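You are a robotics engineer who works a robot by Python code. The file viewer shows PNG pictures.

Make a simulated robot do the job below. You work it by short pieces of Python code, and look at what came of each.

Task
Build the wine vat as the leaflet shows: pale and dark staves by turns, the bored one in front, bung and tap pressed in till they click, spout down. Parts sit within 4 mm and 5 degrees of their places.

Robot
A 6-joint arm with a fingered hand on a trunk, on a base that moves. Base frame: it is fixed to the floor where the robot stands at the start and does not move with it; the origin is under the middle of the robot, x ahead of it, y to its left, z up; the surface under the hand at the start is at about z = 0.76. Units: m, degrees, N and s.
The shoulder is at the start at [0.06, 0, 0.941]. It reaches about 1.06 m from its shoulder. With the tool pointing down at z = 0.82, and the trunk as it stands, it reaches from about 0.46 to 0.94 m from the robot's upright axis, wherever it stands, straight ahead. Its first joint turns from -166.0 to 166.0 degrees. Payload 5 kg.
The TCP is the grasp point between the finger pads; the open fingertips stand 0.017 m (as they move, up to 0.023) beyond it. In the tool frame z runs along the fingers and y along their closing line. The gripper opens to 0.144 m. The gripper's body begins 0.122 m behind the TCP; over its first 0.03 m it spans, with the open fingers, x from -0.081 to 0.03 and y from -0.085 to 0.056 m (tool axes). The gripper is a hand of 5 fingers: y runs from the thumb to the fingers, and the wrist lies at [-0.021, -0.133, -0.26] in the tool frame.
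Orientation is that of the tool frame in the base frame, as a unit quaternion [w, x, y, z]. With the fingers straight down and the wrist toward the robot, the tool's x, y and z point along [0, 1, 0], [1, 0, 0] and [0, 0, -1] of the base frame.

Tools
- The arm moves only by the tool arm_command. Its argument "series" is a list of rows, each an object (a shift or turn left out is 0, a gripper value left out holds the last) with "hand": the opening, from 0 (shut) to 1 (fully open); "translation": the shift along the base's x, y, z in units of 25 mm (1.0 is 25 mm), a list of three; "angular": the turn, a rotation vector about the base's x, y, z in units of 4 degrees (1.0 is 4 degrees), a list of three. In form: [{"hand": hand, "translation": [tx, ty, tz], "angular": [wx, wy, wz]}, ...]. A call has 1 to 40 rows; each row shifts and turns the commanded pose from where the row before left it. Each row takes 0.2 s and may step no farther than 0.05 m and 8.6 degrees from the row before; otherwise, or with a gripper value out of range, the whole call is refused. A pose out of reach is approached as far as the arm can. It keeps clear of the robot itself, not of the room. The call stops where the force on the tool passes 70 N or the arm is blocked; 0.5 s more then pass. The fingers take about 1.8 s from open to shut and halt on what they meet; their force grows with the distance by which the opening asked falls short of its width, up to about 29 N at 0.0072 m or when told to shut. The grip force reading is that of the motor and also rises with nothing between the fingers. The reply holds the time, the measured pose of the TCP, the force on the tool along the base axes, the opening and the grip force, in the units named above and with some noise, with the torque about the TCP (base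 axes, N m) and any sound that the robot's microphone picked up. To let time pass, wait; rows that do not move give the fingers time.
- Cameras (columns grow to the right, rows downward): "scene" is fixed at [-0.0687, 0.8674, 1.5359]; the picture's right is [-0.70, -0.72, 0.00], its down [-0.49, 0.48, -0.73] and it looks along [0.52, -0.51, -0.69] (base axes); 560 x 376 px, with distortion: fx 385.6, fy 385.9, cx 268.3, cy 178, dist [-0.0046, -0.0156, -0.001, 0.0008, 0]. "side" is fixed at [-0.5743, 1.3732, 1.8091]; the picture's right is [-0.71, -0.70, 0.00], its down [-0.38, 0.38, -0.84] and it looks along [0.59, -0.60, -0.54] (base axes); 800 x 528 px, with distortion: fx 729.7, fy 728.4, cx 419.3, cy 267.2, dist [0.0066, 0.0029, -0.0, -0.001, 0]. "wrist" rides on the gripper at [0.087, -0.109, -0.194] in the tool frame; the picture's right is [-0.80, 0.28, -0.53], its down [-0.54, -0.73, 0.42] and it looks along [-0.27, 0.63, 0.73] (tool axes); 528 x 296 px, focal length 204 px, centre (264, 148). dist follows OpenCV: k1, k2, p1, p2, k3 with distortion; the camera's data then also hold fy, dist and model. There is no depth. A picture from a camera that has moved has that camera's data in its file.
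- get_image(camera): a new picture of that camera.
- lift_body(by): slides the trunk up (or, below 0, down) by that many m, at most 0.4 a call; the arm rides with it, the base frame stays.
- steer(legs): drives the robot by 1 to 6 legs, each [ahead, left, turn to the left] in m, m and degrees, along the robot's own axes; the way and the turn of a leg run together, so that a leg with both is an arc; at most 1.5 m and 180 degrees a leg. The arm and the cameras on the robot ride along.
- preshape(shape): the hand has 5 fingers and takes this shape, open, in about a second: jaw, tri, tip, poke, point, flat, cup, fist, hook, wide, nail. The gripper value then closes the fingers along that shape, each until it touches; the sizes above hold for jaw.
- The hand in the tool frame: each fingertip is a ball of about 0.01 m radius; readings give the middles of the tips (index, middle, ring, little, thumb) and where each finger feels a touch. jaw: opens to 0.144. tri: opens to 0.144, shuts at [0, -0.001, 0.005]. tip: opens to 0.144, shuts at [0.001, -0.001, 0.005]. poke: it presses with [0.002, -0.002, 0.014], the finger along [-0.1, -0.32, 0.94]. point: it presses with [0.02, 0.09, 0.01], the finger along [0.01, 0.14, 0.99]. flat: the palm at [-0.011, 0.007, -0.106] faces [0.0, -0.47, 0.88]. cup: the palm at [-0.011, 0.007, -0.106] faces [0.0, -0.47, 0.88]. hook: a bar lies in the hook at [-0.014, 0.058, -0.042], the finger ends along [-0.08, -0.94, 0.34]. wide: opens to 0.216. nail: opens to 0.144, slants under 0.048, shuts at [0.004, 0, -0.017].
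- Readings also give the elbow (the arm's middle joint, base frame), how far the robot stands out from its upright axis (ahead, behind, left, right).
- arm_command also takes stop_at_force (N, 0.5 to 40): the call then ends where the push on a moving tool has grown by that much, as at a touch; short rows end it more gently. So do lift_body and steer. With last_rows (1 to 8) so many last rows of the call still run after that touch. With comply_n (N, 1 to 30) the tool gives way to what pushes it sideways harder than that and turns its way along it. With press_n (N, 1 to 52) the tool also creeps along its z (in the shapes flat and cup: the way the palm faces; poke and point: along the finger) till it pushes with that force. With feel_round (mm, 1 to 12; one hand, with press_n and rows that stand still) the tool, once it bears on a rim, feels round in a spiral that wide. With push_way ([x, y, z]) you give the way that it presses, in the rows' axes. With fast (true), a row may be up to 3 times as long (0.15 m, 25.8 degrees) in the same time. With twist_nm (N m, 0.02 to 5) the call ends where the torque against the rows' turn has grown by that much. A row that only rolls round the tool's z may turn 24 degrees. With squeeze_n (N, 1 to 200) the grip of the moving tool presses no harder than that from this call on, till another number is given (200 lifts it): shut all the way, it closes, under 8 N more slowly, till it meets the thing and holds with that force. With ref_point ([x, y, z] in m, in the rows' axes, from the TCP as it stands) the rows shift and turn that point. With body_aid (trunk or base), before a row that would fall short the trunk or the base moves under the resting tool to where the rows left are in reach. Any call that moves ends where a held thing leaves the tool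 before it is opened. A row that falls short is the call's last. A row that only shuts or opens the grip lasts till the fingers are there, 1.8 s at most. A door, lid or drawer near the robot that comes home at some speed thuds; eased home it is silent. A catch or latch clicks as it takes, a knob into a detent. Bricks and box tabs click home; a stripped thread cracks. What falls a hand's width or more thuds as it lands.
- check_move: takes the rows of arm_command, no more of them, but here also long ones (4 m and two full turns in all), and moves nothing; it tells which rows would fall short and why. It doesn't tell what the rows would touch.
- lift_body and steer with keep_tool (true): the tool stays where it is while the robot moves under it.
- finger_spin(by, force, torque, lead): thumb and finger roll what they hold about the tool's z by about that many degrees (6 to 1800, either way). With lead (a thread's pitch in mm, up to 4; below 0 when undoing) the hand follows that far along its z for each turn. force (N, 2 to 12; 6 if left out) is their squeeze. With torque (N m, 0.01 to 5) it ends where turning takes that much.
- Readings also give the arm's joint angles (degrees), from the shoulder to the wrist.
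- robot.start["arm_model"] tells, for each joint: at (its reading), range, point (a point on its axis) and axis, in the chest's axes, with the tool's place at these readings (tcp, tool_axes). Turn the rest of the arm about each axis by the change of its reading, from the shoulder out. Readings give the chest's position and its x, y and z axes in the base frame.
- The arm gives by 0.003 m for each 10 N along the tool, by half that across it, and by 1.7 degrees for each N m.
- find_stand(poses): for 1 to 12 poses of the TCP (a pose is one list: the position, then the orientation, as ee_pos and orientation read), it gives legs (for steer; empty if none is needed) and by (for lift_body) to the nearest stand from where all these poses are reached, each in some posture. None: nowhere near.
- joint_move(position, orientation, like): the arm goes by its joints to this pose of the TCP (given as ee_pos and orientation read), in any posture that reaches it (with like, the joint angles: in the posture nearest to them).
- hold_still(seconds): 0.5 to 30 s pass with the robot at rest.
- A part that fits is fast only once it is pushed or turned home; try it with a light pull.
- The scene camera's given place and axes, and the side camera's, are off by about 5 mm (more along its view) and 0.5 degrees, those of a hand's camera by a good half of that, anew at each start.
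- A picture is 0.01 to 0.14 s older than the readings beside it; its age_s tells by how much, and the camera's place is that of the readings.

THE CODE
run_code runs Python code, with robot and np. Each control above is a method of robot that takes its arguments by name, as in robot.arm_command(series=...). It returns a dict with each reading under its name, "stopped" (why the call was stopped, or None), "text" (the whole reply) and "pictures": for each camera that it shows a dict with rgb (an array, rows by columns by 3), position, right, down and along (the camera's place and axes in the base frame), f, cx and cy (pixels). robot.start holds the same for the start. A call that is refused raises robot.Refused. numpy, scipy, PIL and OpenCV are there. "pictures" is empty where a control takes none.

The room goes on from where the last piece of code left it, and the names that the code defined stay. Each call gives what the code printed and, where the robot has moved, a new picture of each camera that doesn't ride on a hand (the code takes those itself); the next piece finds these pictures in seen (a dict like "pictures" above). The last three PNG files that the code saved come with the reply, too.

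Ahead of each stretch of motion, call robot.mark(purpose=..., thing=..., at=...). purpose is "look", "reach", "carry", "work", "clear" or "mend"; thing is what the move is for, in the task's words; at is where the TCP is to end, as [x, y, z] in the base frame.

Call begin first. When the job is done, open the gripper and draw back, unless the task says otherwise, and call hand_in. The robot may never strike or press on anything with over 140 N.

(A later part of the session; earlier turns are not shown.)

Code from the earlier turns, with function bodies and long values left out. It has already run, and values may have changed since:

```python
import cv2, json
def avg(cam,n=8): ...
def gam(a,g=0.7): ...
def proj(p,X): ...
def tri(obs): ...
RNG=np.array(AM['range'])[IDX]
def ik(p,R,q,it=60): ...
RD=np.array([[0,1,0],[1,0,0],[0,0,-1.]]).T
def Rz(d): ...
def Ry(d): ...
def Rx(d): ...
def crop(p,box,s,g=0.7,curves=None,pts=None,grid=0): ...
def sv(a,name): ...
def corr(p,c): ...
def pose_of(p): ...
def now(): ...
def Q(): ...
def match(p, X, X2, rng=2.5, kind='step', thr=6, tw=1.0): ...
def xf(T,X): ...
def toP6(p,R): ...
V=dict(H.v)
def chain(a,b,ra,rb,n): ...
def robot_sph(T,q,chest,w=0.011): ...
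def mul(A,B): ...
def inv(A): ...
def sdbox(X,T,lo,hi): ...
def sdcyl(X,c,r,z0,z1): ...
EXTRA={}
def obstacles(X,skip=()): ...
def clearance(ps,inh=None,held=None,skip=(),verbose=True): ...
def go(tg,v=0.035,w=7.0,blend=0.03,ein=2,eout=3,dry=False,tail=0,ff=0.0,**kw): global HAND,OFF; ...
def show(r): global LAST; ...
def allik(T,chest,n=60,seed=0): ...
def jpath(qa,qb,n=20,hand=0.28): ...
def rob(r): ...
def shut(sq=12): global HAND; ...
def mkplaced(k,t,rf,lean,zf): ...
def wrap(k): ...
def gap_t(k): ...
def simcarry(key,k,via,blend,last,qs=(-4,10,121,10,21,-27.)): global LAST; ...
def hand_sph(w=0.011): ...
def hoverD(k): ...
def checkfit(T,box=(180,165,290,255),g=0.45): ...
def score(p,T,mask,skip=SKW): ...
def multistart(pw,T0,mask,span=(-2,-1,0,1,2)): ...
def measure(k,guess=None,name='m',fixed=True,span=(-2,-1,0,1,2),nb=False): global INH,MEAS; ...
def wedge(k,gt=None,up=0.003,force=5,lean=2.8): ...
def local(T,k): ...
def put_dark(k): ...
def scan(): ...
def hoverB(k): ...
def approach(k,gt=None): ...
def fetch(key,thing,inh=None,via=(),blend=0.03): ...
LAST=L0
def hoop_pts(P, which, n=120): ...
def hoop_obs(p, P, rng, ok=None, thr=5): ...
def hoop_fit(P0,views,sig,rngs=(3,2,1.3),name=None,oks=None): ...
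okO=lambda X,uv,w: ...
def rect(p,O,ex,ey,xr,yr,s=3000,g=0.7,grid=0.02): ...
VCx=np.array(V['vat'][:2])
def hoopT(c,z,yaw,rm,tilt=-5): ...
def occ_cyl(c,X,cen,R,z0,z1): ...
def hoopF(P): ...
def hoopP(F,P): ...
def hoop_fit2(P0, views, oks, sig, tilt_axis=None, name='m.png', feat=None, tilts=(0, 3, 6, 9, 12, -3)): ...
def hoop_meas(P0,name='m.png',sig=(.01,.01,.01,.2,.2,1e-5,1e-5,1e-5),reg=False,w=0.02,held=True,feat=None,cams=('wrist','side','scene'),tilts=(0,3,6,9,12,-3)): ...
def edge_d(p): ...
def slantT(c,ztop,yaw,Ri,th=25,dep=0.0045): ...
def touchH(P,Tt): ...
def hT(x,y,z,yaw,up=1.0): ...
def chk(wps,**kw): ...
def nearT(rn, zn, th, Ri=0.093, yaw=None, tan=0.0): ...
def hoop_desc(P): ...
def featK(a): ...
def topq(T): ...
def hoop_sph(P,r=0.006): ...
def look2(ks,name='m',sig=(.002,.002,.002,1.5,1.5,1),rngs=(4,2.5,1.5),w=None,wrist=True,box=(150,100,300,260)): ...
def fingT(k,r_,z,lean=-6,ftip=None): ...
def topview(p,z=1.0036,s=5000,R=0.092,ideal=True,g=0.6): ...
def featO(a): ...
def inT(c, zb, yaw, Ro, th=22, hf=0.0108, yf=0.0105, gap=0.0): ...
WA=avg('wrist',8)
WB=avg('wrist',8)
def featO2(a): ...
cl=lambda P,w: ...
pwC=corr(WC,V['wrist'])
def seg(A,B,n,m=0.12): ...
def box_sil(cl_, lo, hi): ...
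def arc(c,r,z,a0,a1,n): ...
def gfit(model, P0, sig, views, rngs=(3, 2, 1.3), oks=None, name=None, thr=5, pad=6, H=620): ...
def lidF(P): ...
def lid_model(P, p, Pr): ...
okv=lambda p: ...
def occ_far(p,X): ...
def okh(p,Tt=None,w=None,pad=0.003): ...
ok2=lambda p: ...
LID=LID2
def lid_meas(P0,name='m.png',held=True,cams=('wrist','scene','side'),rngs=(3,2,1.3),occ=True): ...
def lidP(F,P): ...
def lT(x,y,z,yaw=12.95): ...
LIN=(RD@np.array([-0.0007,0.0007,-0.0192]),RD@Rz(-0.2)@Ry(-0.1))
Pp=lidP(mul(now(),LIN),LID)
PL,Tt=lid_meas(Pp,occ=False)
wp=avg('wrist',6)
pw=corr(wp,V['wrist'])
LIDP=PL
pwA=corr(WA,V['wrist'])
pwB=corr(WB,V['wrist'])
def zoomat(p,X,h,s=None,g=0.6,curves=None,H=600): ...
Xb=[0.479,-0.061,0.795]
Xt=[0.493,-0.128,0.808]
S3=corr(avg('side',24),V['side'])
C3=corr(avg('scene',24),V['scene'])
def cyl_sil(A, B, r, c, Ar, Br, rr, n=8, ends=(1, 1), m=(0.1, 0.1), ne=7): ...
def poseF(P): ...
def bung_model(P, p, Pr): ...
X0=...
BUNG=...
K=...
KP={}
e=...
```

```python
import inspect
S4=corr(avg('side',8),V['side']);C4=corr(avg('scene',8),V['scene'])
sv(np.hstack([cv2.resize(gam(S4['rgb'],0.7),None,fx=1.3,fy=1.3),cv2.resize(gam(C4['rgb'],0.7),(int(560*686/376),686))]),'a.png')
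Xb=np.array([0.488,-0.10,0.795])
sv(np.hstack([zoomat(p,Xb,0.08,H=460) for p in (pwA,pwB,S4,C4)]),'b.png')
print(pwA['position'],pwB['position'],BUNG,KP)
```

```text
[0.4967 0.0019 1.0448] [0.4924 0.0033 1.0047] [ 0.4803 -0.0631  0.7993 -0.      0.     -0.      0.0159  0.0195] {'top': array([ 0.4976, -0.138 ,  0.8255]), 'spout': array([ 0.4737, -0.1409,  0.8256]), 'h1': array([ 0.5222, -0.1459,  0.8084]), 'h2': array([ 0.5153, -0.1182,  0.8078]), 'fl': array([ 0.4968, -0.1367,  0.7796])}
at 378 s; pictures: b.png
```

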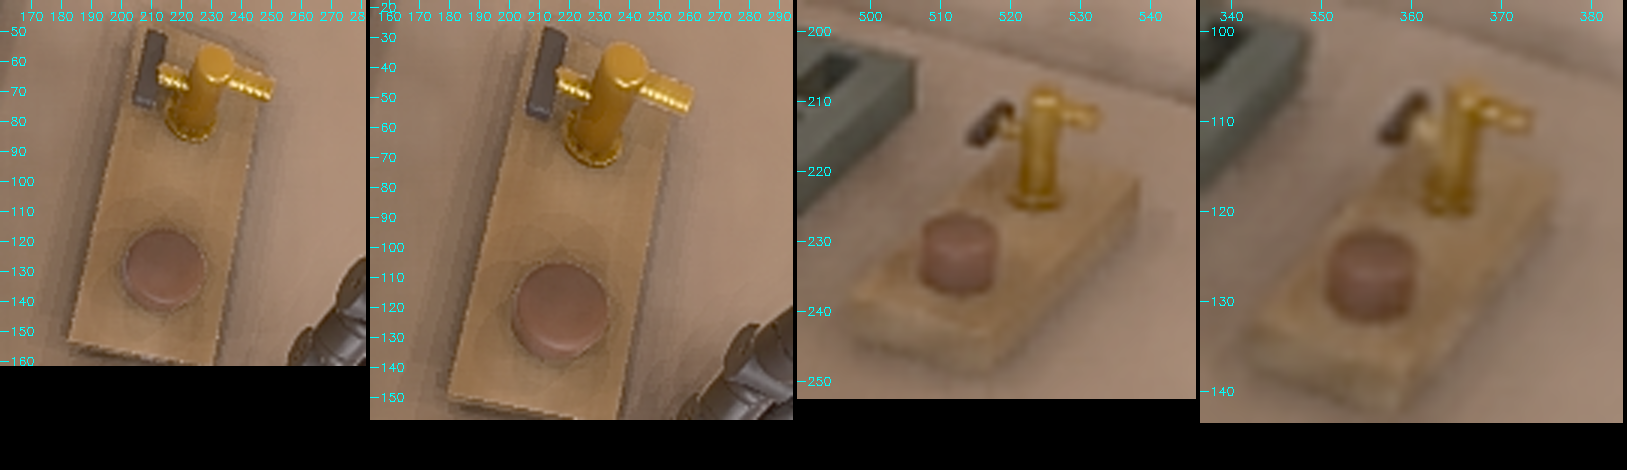

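```python
import os; print(os.getcwd(), sorted(os.listdir('.'))[:80])
sv(np.hstack([cv2.resize(gam(S4['rgb'],0.7),(1040,686)),cv2.resize(gam(C4['rgb'],0.7),(int(560*686/376),686))])[:, :1900],'all.png')
wp=avg('wrist',6);pwL=corr(wp,V['wrist']);sv(cv2.resize(gam(pwL['rgb'],0.7),None,fx=3,fy=3,interpolation=cv2.INTER_CUBIC),'w.png')
```

```text
/workdir/runs/start0 ['.link', '.mark', '.new', '.shown', 'a.png', 'b.png', 'c.png', 'h.png', 'hb.png', 'ho.png', 'l.png', 'leaf.png', 'leaf2.png', 'm.png', 'm0.png', 'now.json', 'pics', 'printed.txt', 's.png', 'w.png']
at 378 s; pictures: all.png, w.png
```

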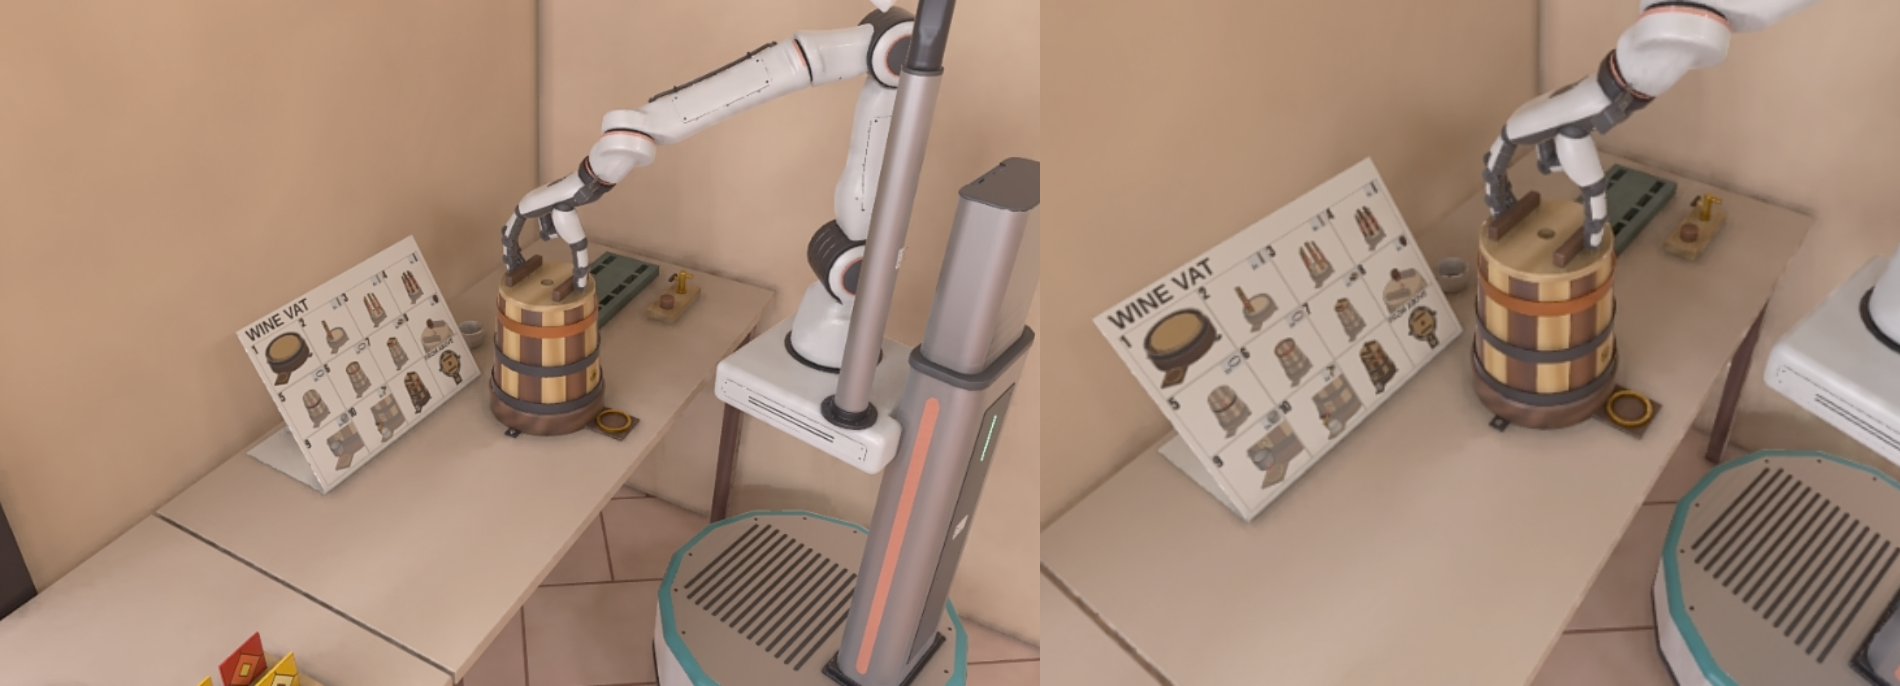

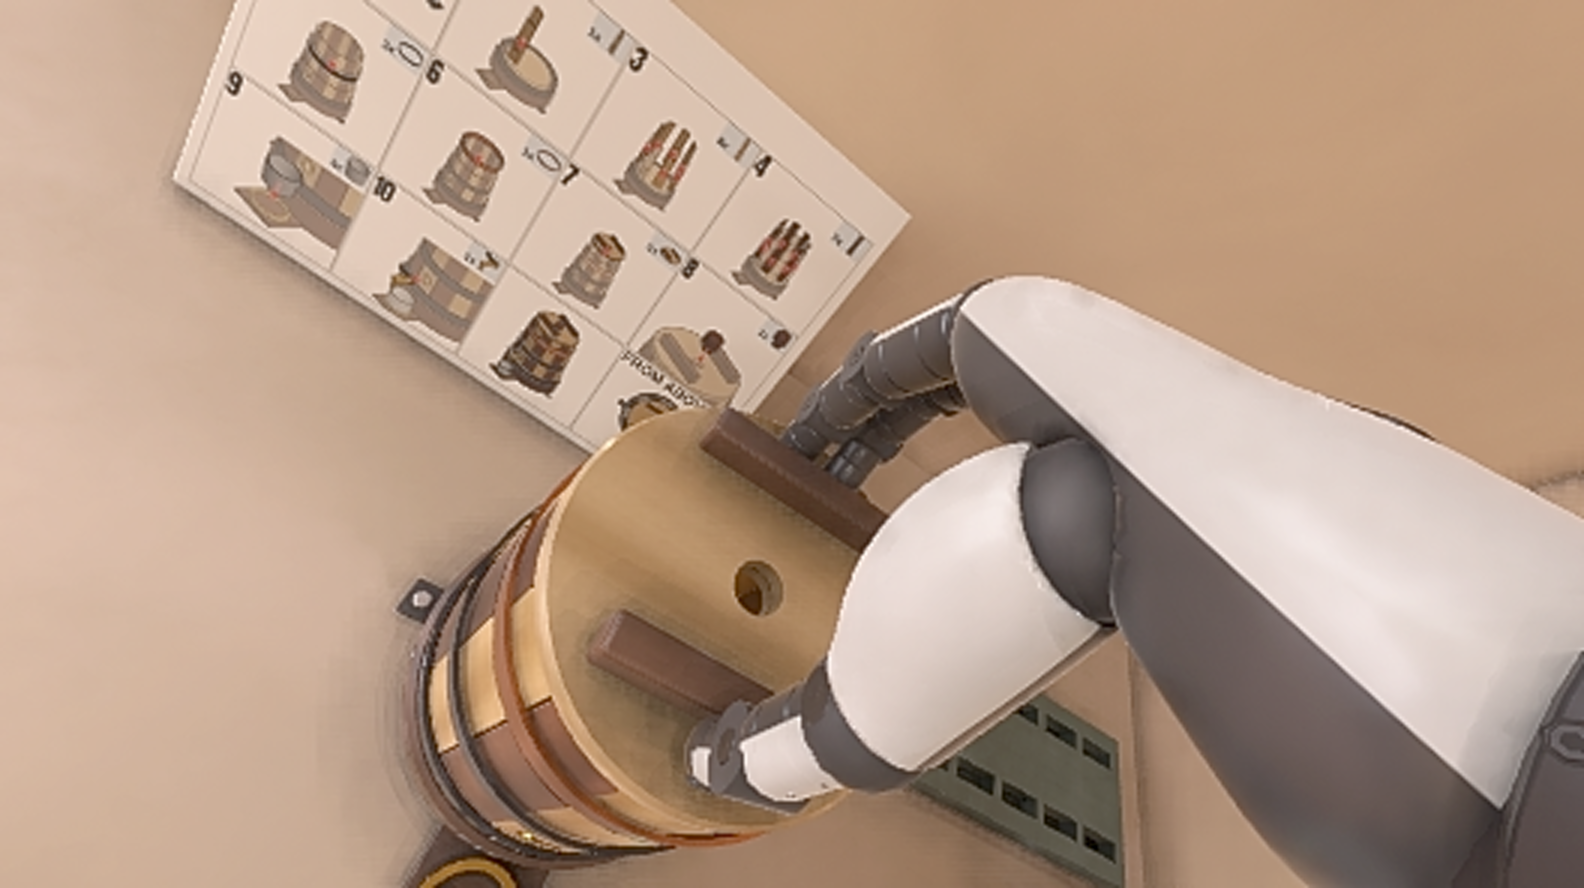

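View /workdir/runs/start0/leaf2.png

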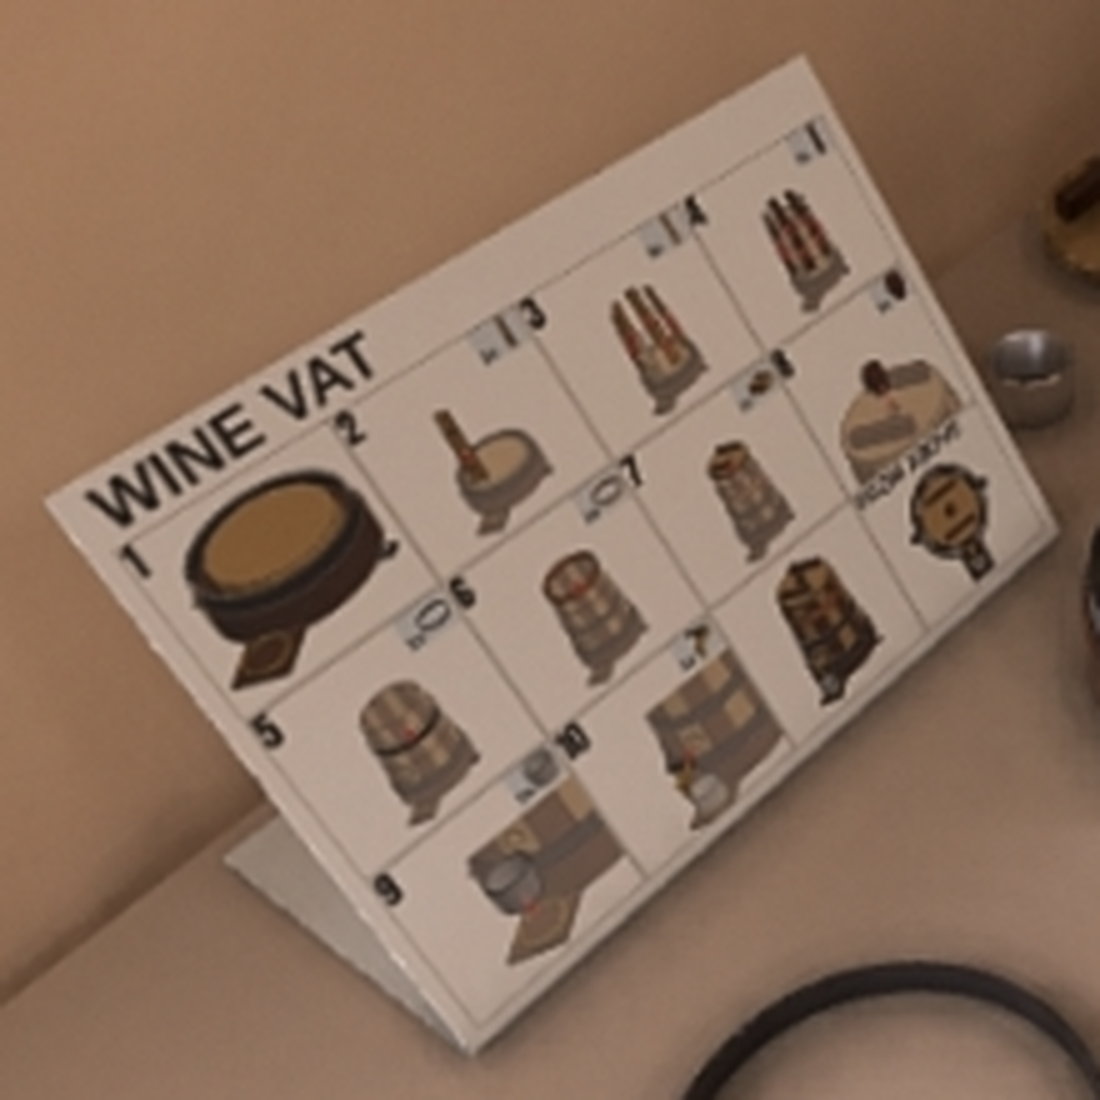

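View /workdir/runs/start0/leaf.png

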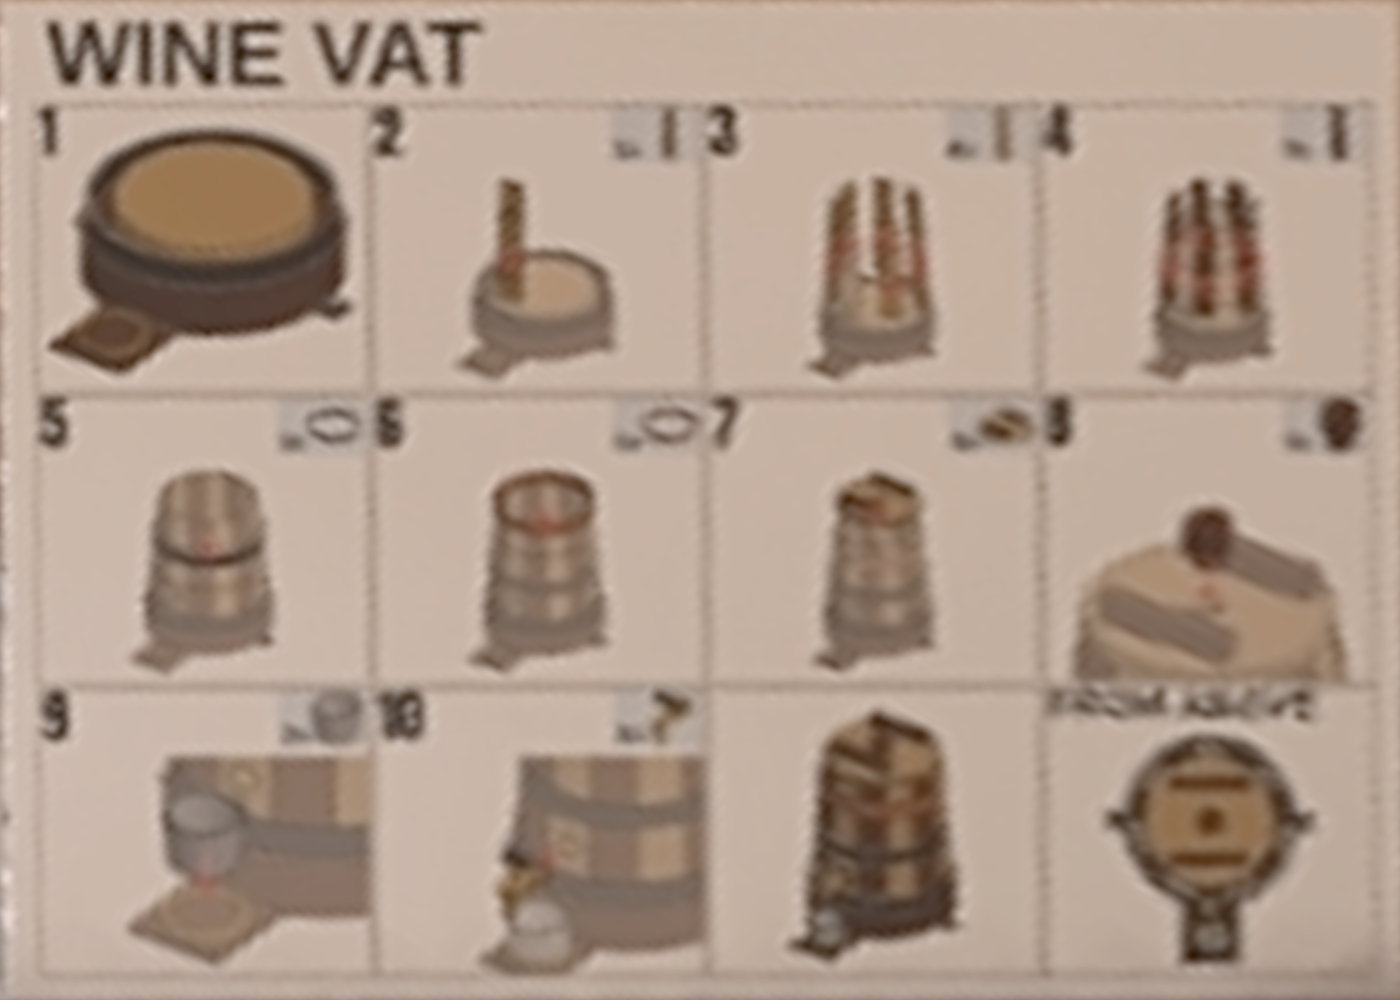

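```python
print(RNG, LIDP, list(EXTRA))
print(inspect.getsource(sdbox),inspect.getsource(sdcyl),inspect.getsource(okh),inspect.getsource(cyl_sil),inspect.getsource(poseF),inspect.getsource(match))
RT=Rz(12.9)
def sdlid(X):
    c=np.array([LIDP[0],LIDP[1],0.])
    return np.minimum.reduce([sdcyl(X,c,.083,1.003,1.0142),sdbox(X,(c,RT),[.041,-.049,1.014],[.055,.049,1.0335]),sdbox(X,(c,RT),[-.055,-.049,1.014],[-.041,.049,1.0335]),
        sdcyl(X,c,.0965,.879,.895),sdcyl(X,c,.091,.954,.970)])
EXTRA['lid']=sdlid
CUPC=np.array([0.693,0.308,0.799])
EXTRA['cup']=lambda X:sdcyl(X,CUPC,.027,CUPC[2]-.04,CUPC[2])
EXTRA['tap']=lambda X:sdbox(X,(np.array([.497,-.137,0]),RT),[-.025,-.018,.78],[.026,.018,.828])
_hs0=hand_sph
TRI=True
def hand_sph(w=0.011):
    S=_hs0(w)
    if TRI:
        h=w/2+0.009
        S=np.vstack([S[12:]]+[chain([x,h,0.005],[x,h*.7+0.035,-0.045],.0095,.0125,7)+chain([x,h*.7+0.035,-0.045],[x,0.045,-0.10],.0125,.014,5) for x in (-.0125,.0125)])
    return S
ch=np.array(LAST['chest position'])
for nm,p,ys in (('bung',[.4803,-.0631,.7995],(13,-10,-30,-50)),('lid',[.438,.3474,1.034],(-32,-47,-62,-77)),('cup',[.693,.308,.797],(-20,0,15,30,45,60)),('tray',[.300,.315,.802],(-47,-62,-77))):
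    for y in ys:
        T_=(np.array(p),Rz(y)@RD);q_,e,_=ik(T_[0]-ch,T_[1],np.array([-np.degrees(np.arctan2(p[1],p[0])),10,120,-40,50,40.]),200)
        S=robot_sph(T_,q_,ch,0.04 if nm in('bung','lid') else 0.07);D=obstacles(S[:,:3],skip=('cup','holder'));m=sorted((round(1000*float((v_-S[:,3]).min())),k) for k,v_ in D.items())[:3]
        print(nm,y,np.round(q_),round(e,4),m)
```

```text
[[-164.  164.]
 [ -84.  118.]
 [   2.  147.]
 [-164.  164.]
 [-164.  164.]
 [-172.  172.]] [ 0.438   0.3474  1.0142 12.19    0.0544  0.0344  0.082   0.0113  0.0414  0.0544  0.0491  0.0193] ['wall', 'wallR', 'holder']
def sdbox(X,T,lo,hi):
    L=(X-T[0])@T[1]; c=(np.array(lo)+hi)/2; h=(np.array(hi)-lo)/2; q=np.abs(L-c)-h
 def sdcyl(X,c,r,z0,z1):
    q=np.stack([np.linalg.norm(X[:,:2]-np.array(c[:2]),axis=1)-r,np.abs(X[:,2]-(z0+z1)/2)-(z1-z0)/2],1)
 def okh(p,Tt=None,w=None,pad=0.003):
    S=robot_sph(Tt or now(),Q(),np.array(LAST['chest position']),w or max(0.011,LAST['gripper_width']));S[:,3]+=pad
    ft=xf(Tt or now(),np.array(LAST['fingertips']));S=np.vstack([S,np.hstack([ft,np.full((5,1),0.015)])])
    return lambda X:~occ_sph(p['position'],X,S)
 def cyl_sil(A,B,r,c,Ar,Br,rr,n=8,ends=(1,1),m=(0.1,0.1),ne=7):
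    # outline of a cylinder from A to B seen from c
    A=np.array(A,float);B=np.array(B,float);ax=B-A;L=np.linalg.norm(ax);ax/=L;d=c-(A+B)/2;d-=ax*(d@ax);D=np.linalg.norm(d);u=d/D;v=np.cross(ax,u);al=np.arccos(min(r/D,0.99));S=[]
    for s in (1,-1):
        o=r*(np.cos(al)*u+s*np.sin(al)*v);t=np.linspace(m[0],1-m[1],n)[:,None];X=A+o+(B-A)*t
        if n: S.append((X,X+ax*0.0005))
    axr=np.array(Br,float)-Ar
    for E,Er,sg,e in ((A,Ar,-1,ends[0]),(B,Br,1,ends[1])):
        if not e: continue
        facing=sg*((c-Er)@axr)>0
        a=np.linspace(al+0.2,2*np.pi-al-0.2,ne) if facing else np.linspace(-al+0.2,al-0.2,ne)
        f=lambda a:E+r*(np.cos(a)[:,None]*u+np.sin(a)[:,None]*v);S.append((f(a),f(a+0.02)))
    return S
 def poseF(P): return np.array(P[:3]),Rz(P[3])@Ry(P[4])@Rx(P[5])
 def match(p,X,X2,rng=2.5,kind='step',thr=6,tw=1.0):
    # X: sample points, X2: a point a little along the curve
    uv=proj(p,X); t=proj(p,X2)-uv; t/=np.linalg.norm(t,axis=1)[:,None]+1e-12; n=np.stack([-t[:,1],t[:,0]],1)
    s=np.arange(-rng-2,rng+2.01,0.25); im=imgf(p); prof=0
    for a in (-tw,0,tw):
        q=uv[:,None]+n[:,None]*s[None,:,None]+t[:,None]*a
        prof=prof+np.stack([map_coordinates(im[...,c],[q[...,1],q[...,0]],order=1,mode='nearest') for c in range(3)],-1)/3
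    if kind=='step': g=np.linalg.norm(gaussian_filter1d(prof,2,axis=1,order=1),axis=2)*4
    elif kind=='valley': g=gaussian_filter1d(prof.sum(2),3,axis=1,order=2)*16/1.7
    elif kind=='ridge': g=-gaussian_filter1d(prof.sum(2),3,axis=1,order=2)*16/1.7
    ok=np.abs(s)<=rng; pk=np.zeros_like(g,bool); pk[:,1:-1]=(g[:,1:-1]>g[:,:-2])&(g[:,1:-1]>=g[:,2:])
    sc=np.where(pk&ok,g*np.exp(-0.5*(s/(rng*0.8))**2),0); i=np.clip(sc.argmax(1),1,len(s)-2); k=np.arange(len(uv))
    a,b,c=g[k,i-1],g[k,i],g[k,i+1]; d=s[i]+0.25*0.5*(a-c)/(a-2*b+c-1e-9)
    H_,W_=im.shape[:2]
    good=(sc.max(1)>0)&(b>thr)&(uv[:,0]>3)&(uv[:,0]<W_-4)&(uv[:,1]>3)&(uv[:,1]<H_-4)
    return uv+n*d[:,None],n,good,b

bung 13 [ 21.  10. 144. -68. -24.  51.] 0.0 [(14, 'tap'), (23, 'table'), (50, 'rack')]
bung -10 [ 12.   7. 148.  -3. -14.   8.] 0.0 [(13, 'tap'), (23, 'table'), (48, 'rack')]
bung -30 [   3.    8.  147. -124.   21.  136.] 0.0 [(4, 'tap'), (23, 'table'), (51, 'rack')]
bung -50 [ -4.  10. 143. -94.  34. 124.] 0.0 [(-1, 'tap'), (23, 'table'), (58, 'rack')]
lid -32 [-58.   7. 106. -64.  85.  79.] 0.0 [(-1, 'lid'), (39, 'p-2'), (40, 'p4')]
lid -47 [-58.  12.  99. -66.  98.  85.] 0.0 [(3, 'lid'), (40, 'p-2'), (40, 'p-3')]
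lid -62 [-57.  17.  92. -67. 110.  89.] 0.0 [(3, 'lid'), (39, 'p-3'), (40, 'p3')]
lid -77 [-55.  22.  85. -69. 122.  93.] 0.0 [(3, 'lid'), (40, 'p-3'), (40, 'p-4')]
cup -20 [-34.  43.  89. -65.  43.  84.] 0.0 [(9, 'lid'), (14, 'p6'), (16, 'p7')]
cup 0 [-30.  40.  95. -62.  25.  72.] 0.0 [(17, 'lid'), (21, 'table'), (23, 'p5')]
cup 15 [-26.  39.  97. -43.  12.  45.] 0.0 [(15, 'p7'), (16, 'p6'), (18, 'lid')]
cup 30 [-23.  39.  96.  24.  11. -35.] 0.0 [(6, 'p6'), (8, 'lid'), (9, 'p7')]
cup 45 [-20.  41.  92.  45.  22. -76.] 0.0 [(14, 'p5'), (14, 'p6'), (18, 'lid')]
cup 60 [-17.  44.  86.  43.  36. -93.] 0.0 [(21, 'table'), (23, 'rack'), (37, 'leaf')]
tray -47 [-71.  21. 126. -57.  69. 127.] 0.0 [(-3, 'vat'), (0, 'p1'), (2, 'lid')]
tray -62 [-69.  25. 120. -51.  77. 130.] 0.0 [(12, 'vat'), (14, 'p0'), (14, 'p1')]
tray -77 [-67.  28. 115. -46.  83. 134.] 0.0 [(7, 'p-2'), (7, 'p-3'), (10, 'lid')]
at 378 s; pictures: none, as the robot has not moved
```

```python
def Rtap(beta,final):
    # closing line along -ey; final: pointing +ex, beta below level
    R=Rz(12.9)@Ry(beta)@Rz(-90)@RD
    return Rz(12.9)@Ry(-90)@Rz(-12.9)@R if final else R
print(np.round(Rtap(30,0),2),np.round(Rtap(30,1),2))
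VC3=np.array([VCx[0],VCx[1],0.]);EX=RT[:,0];EY=RT[:,1];EZ=np.array([0,0,1.])
def best(T_,ch):
    S=allik(T_,ch,n=14);S=[s for s in S if s[4]>0]
    return [np.round(s).astype(int).tolist() for s in S]
for b in (20,30,45):
  for ch_ in ([0,0,1.069],[0,0,.92],[-.2,0,1.069],[-.2,0,.92]):
    ch_=np.array(ch_,float)
    print(b,ch_,'pick',best((np.array([.497,-.137,.815]),Rtap(b,0)),ch_),'pre',best((VC3-EX*.165+EZ*.852,Rtap(b,1)),ch_),'in',best((VC3-EX*.128+EZ*.852,Rtap(b,1)),ch_))
```

```text
[[ 0.84  0.22 -0.49]
 [ 0.19 -0.97 -0.11]
 [-0.5  -0.   -0.87]] [[ 0.49  0.22  0.84]
 [ 0.11 -0.97  0.19]
 [ 0.87  0.   -0.5 ]]
20 [0.    0.    1.069] pick [[-1, 27, 116, -68, 70, 86]] pre [[-99, 41, 127, -83, 98, -143]] in [[-93, 41, 126, -88, 97, -144]]
20 [0.   0.   0.92] pick [[-1, 12, 111, -68, 87, 65]] pre [[-99, 17, 131, -90, 114, -166]] in [[-93, 17, 131, -93, 111, -166]]
20 [-0.2    0.     1.069] pick [[-1, 53, 69, -68, 88, 63]] pre [[-70, 42, 123, -107, 91, -145]] in [[-66, 43, 119, -110, 90, -147]]
20 [-0.2   0.    0.92] pick [[-1, 43, 64, -72, 103, 47]] pre [[-70, 19, 128, -105, 96, -165]] in [[-66, 21, 124, -107, 93, -166]]
30 [0.    0.    1.069] pick [[-2, 33, 107, -69, 82, 74]] pre [[-96, 34, 129, -78, 92, -152]] in [[-91, 34, 128, -83, 91, -153]]
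30 [0.   0.   0.92] pick [[-2, 19, 104, -72, 98, 55]] pre [[-96, 11, 131, -85, 110, -176]] in [[-91, 12, 130, -87, 107, -176]]
30 [-0.2    0.     1.069] pick [[-1, 62, 54, -75, 104, 47]] pre [[-68, 36, 124, -100, 83, -155]] in [[-64, 37, 120, -102, 82, -157]]
30 [-0.2   0.    0.92] pick [[-1, 53, 49, -83, 120, 30]] pre [[-68, 14, 126, -97, 90, -177]] in [[-64, 17, 122, -98, 88, -178]]
45 [0.    0.    1.069] pick [[-3, 44, 95, -75, 100, 57]] pre [[-91, 25, 130, -70, 86, -168]] in [[-86, 26, 128, -74, 84, -169]]
45 [0.   0.   0.92] pick [[-3, 30, 94, -82, 115, 39]] pre [[-91, 5, 128, -77, 107, 168]] in [[-86, 6, 126, -78, 103, 167]]
45 [-0.2    0.     1.069] pick [] pre [[-64, 29, 122, -87, 76, -175]] in [[-60, 31, 117, -88, 75, -177]]
45 [-0.2   0.    0.92] pick [] pre [[-64, 11, 120, -84, 87, 162]] in [[-60, 14, 116, -85, 85, 160]]
at 378 s; pictures: none, as the robot has not moved
```

```python
ch=np.array(LAST['chest position'])
p0,R0=now()
Tup=(p0+[0,0,0.05],R0);qa=ik(Tup[0]-ch,Tup[1],Q())[0]
RB=Rz(-45)@RD
for zz in (0.87,0.89):
    Tb=(np.array([.4803,-.0631,zz]),RB);qb=ik(Tb[0]-ch,Tb[1],np.array([-2,9,144,82,-31,-54.]))[0];print(np.round(qa),np.round(qb))
    jpath(qa,qb,n=22,hand=0.8)
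print(robot.start['arm_model'])
```

```text
[-49.  -9. 116. -44.  54.  38.] [ -3.  -3. 144. 121. -34. -66.]
lid:34 lid:17 lid:2 lid:-3 lid:-1 lid:-6 lid:-15 lid:-10 lid:-4 lid:-9 lid:-14 lid:-14 p4:-7 p4:23 lid:51 lid:82 lid:110 rack:134 holder:114 holder:77 holder:49 holder:20
[[0.438, 0.346, 1.083], [0.429, 0.359, 1.047], [0.451, 0.364, 1.033], [0.501, 0.34, 1.026], [0.558, 0.272, 1.011], [0.59, 0.164, 0.978], [0.567, 0.039, 0.927], [0.48, -0.063, 0.87]]
[-49.  -9. 116. -44.  54.  38.] [ -3.  -6. 143. 128. -36. -72.]
lid:34 lid:18 lid:5 lid:0 lid:1 lid:-1 lid:-5 lid:-3 lid:9 lid:6 lid:2 lid:-2 lid:1 p4:30 p4:63 p4:91 p3:118 lid:146 holder:124 holder:90 holder:63 holder:40
[[0.438, 0.346, 1.083], [0.429, 0.362, 1.052], [0.452, 0.368, 1.045], [0.506, 0.343, 1.044], [0.566, 0.272, 1.034], [0.597, 0.159, 1.002], [0.571, 0.033, 0.95], [0.48, -0.063, 0.89]]
{'at': [4.17, -17.03, 0.0, 110.6, -12.17, 57.88, -20.93], 'range': [[-164.0, 164.0], [-84.0, 118.0], [0.0, 0.0], [2.0, 147.0], [-164.0, 164.0], [-164.0, 164.0], [-172.0, 172.0]], 'point': [[0.0597, -0.0003, -0.1714], [0.0596, -0.0004, 0.0003], [0.0286, 0.0019, 0.1017], [-0.0065, 0.0043, 0.3499], [0.1266, -0.0054, 0.3809], [0.4043, -0.0256, 0.3636], [0.4465, -0.0256, 0.3077]], 'axis': [[0.0004, 0.0004, -1.0], [0.0727, 0.9974, 0.0004], [0.0, 0.0, 0.0], [0.0727, 0.9974, 0.0004], [0.9954, -0.0725, -0.0619], [0.5481, 0.8089, -0.2128], [0.6021, 0.0003, -0.7984]], 'slides': [False, False, False, False, False, False, False], 'tcp': [0.5378, -0.0042, 0.1034], 'tool_axes': [[0.0, 1.0, 0.0004], [1.0, 0.0, 0.0004], [0.0004, 0.0004, -1.0]]}
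at 378 s; pictures: none, as the robot has not moved
```

```python
def both(T_,ch):
    S=allik(T_,ch,n=24);S=sorted(S,key=lambda s:-s[4])
    return [np.round(s).astype(int).tolist() for s in S]
KEY=[('bung%d'%y,(np.array([.4803,-.0631,.7995]),Rz(y)@RD)) for y in (13,-10,-30,-45)]+[('lid%d'%y,(np.array([.438,.3474,1.034]),Rz(y)@RD)) for y in (-45,-77)]+\
 [('cup%d'%y,(np.array([.693,.308,.797]),Rz(y)@RD)) for y in (-20,0,15,30,60)]+[('tray%d'%y,(np.array([.300,.315,.802]),Rz(y)@RD)) for y in (-62,-77)]
for b in (0,15,30,45):
    KEY+=[('pick%d'%b,(np.array([.497,-.137,.815]),Rtap(b,0))),('pre%d'%b,(VC3-EX*.165+EZ*.852,Rtap(b,1)))]
for n_,T_ in KEY: print(n_,both(T_,ch))
```

```text
bung13 [[21, 10, 144, 100, 24, -141], [21, 10, 144, -68, -24, 51]]
bung-10 [[12, 7, 148, 170, 14, -179], [12, 7, 148, -3, -14, 8]]
bung-30 [[3, 8, 147, -124, 21, 136], [3, 8, 147, 67, -21, -33]]
bung-45 [[-3, 9, 145, -100, 31, 126], [-3, 9, 145, 96, -31, -39]]
lid-45 [[-58, 11, 100, -66, 96, 84], [-58, 11, 100, 173, -96, -38]]
lid-77 [[-55, 22, 85, -69, 122, 93], [-55, 22, 85, -165, -122, -4]]
cup-20 [[-34, 43, 89, -65, 43, 84], [-34, 43, 89, 137, -43, -74]]
cup0 [[-30, 40, 95, -62, 25, 72], [-30, 40, 95, 130, -25, -95]]
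cup15 [[-26, 39, 97, -43, 12, 45], [-26, 39, 97, 144, -12, -129]]
cup30 [[-23, 39, 96, 24, 11, -35], [-23, 39, 96, -150, -11, 150]]
cup60 [[-17, 44, 86, 43, 36, -93], [-17, 44, 86, -119, -36, 105]]
tray-62 [[-69, 25, 120, -51, 77, 130], [-69, 25, 120, 172, -77, -7]]
tray-77 [[-67, 28, 115, -46, 83, 134], [-67, 28, 115, -178, -83, 1]]
pick0 [[2, 16, 132, -75, 48, 115], [2, 16, 132, 130, -48, -40]]
pre0 [[-100, 56, 120, -93, 113, -131], [-100, 56, 120, 161, -113, 123]]
pick15 [[0, 23, 120, -68, 64, 92], [0, 23, 120, 147, -64, -53]]
pre15 [[-99, 44, 125, -86, 101, -139], [-99, 44, 125, 157, -101, 104]]
pick30 [[-2, 33, 108, -69, 82, 74], [-2, 33, 108, 158, -82, -59]]
pre30 [[-96, 33, 129, -78, 92, -151], [-96, 33, 129, 157, -92, 83]]
pick45 [[-3, 44, 95, -75, 99, 57], [-3, 44, 95, 166, -99, -62]]
pre45 [[-91, 25, 130, -70, 86, -168], [-91, 25, 130, 160, -86, 62]]
at 378 s; pictures: none, as the robot has not moved
```

```python
p0,R0=now();HAND=0.86
RB=Rz(-45)@RD
WB=[(p0+[0,0,0.055],R0,0.88),([0.475,0.18,1.06],Rz(-25)@RD,0.6),([.4803,-.0631,0.93],RB,0.4),([.4803,-.0631,0.86],RB,0.36)]
ps=chk(WB,blend=0.04);clearance(ps)
HAND=0.0
```

```text
n=19 err=0.0000 minsv=0.060 margin=3 maxstep=8 end=[ -3.  -1. 144. -79.  33. 101.]
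every row is in reach
fingertips at the last pose, as now bent (base frame): [[0.534, -0.098, 0.854], [0.517, -0.116, 0.855], [0.452, -0.084, 0.953], [0.439, -0.095, 0.961], [0.436, -0.017, 0.855]]
lid:2 lid:5 lid:21 lid:34 lid:29 lid:28 lid:41 lid:52 lid:69 lid:92 lid:115 lid:136 holder:143 holder:123 holder:107 holder:89 holder:59 holder:33 holder:16 holder:7
at 378 s; pictures: scene, side
```

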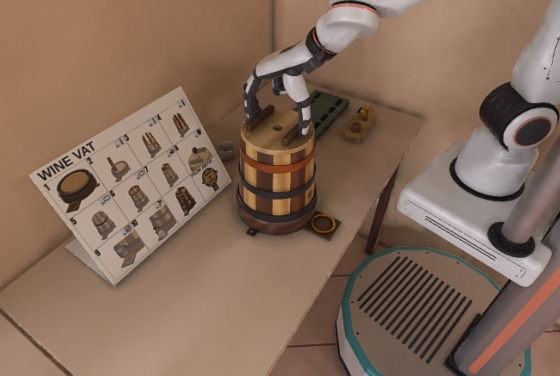

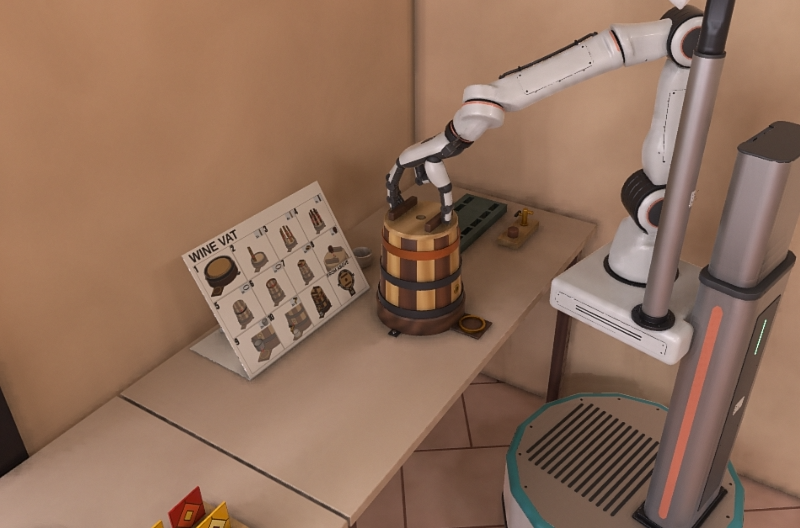

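```python
robot.mark(purpose='clear',thing='lid',at=[0.44,0.346,1.09])
r=robot.arm_command(series=[{'hand':0.87}]);HAND=0.87;show(r)
p0,R0=now()
robot.mark(purpose='reach',thing='bung',at=[.4803,-.0631,0.7995])
WB=[(p0+[0,0,0.055],R0,0.88),([0.475,0.18,1.06],Rz(-25)@RD,0.6),([.4803,-.0631,0.92],RB,0.4),([.4803,-.0631,0.84],RB,0.35)]
r=go(WB,blend=0.04)
wp=avg('wrist',8);pwF=corr(wp,V['wrist']);TF=pose_of(wp)
sv(cv2.resize(gam(pwF['rgb'],0.7),None,fx=3,fy=3,interpolation=cv2.INTER_CUBIC),'w.png')
B1=gfit(bung_model,BUNG,[.002,.002,.001,1e-4,1e-4,1e-4,.0005,.0005],[pwF,pwA,pwB],oks=[okh(pwF,TF),None,None],name='m.png')
print(LAST['fingertips'])
```

```text
t=379.8  ee_pos=[0.4388, 0.3462, 1.033] contact=[0.5, -1.0, -0.6] ft_torq=[0.0, -0.02, 0.04] gripper=0.1256 finger_=0.0 joint a=[-49.4, -6.7, 0.0, 120.6, -46.1, 46.6, 45.8]
   mean force: [-0.02, -0.18, -0.71]
t=384.1  ee_pos=[0.4818, -0.0664, 0.8391] contact=[-0.2, -0.3, -1.3] ft_torq=[0.03, -0.03, 0.0] gripper=0.0499 finger_=0.1 joint a=[-2.3, 2.3, 0.0, 144.2, -85.3, 31.2, 108.8]
   off target mm [ 2.9 -1.7 -1.2] deg [0.04 0.06 0.19]
[ 0.4806 -0.0629  0.7993 -0.     -0.     -0.      0.0159  0.0193] [(23, 0.51), (32, 0.48), (28, 0.72)]
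[[0.012, 0.0351, 0.0066], [-0.0124, 0.0353, 0.0047], [-0.0351, -0.0103, -0.0789], [-0.0507, -0.011, -0.088], [-0.0002, -0.0356, 0.003]]
at 384 s; pictures: scene, side, w.png, m.png
```

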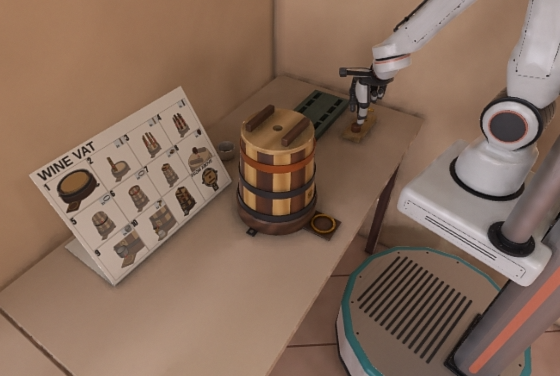

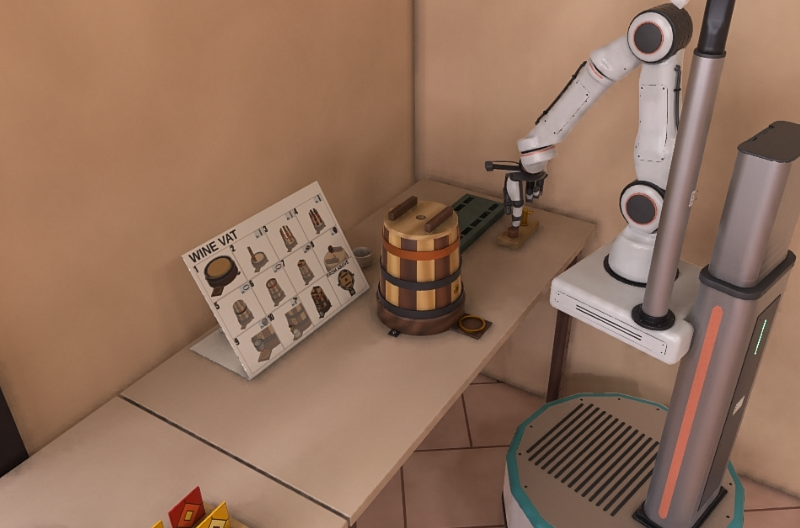

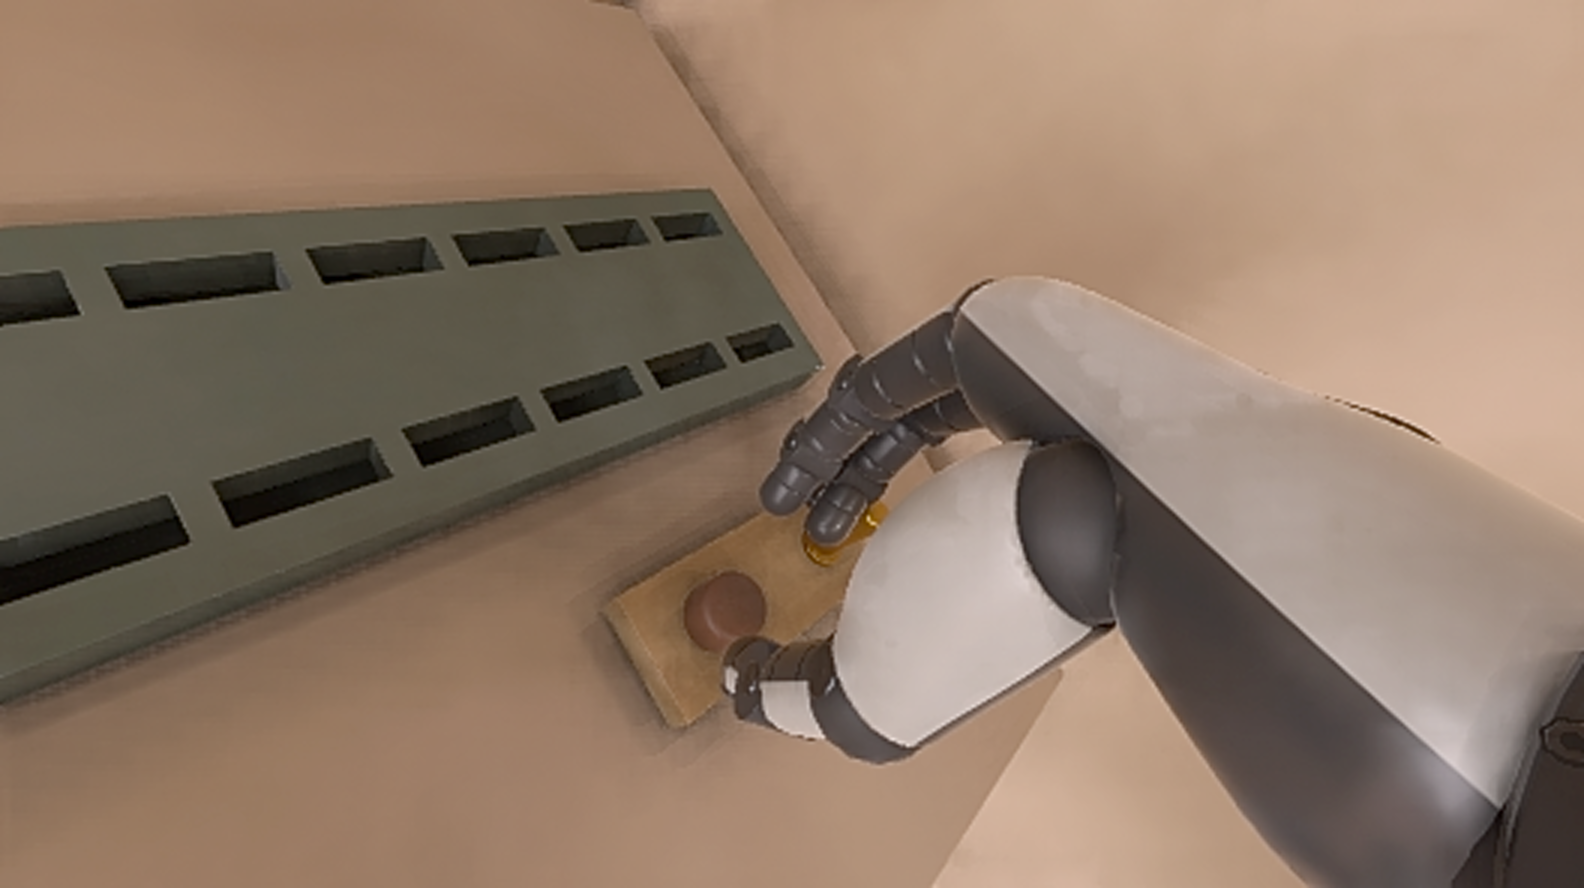

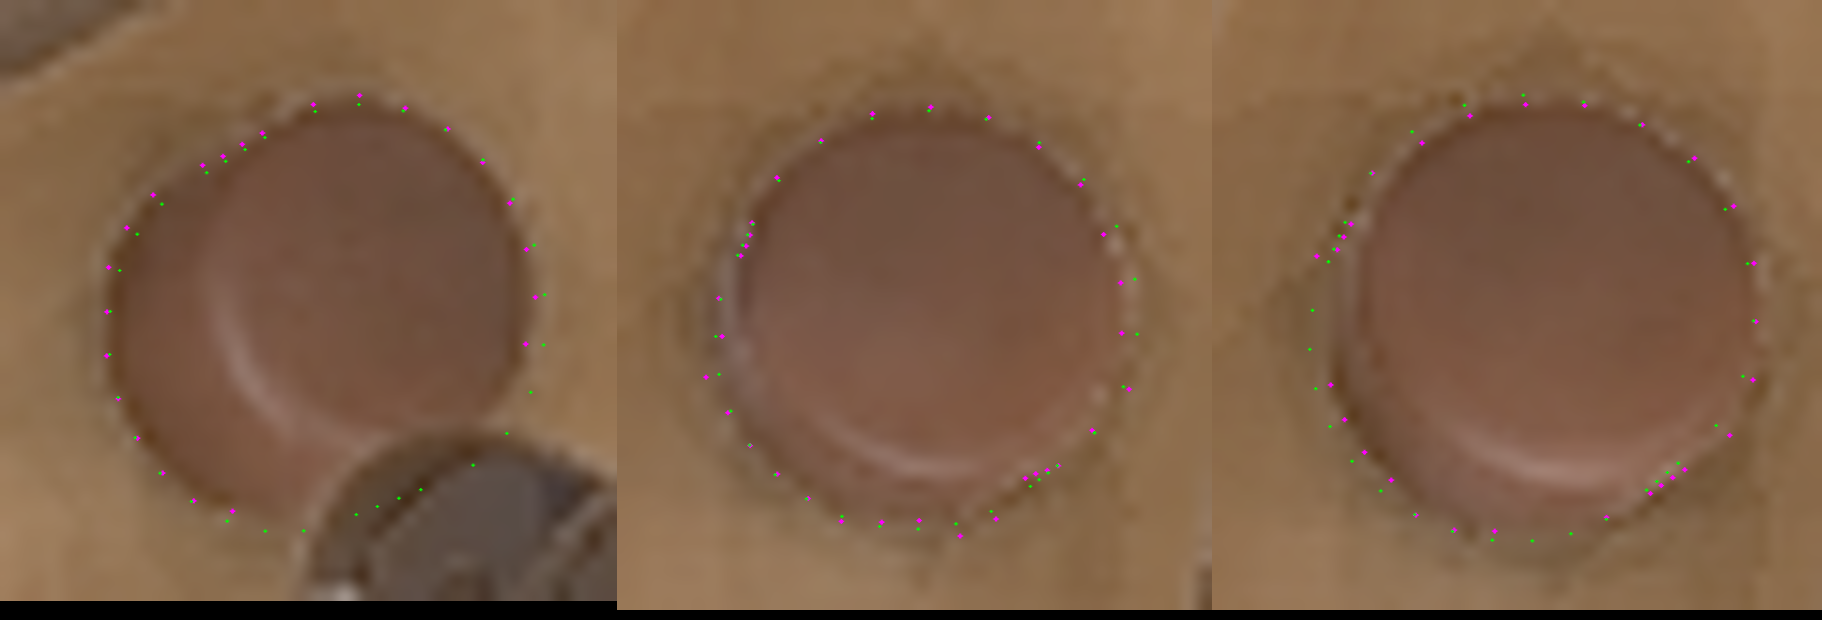

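```python
B2=gfit(bung_model,B1,[.002,.002,1e-5,1e-4,1e-4,1e-4,1e-5,1e-5],[pwF],oks=[okh(pwF,TF)])
BP=np.array([(B1[0]+B2[0])/2,(B1[1]+B2[1])/2,0.7985])
r=go([(BP+[0,0,0.02],RB,0.33),(BP,RB,0.31)],v=0.015,blend=0.01,ein=1,eout=2)
print(LAST['fingertips'],LAST['touch'] if 'touch' in LAST else '')
```

```text
[ 0.4813 -0.0625  0.7993 -0.     -0.     -0.      0.0159  0.0193] [(23, 0.24)]
t=385.4  ee_pos=[0.4782, -0.0619, 0.7993] contact=[0.6, 0.4, 0.6] ft_torq=[-0.03, 0.01, -0.01] gripper=0.0458 finger_=0.0 joint a=[-3.0, 9.2, 0.0, 145.1, -100.1, 30.8, 126.2]
   touch: [-, [-0.0146, 0.066, -0.0131], -, -, -]
   off target mm [-3.5  1.4 -0.1] deg [0.09 0.09 0.24]
[[0.012, 0.0333, 0.0061], [-0.0119, 0.0329, 0.0052], [-0.0354, -0.0098, -0.0782], [-0.0507, -0.011, -0.088], [-0.0003, -0.0344, 0.0045]] [None, [-0.0146, 0.066, -0.0131], None, None, None]
at 386 s; pictures: scene, side
```

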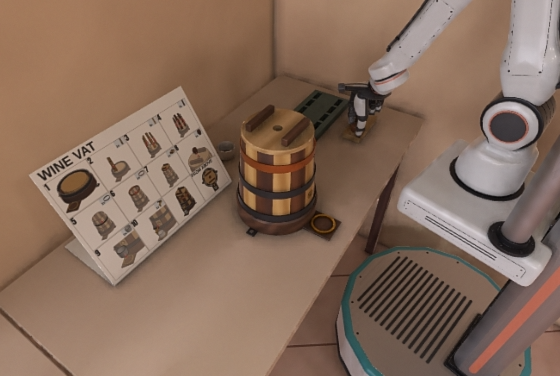

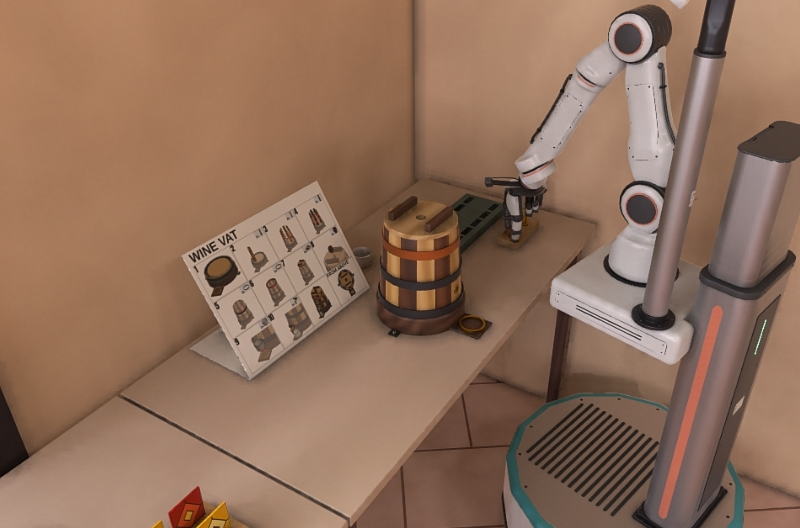

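```python
wp=avg('wrist',8);pwG=corr(wp,V['wrist']);TG=pose_of(wp);print(TG[0])
kp=np.array([KP[k] for k in KP])
sv(crop(pwG,(200,130,330,260),7,0.7,pts=proj(pwG,kp)),'w.png')
B3=gfit(bung_model,B2,[.002,.002,1e-5,1e-4,1e-4,1e-4,1e-5,1e-5],[pwG],oks=[okh(pwG,TG)],name='m.png')
print(xf(inv(TG),B3[None,:3]))
```

```text
[ 0.4774 -0.0613  0.7985]
[ 0.4804 -0.0623  0.7993 -0.     -0.     -0.      0.0159  0.0193] [(23, 0.6)]
[[ 0.0014  0.0028 -0.0008]]
at 386 s; pictures: w.png, m.png
```

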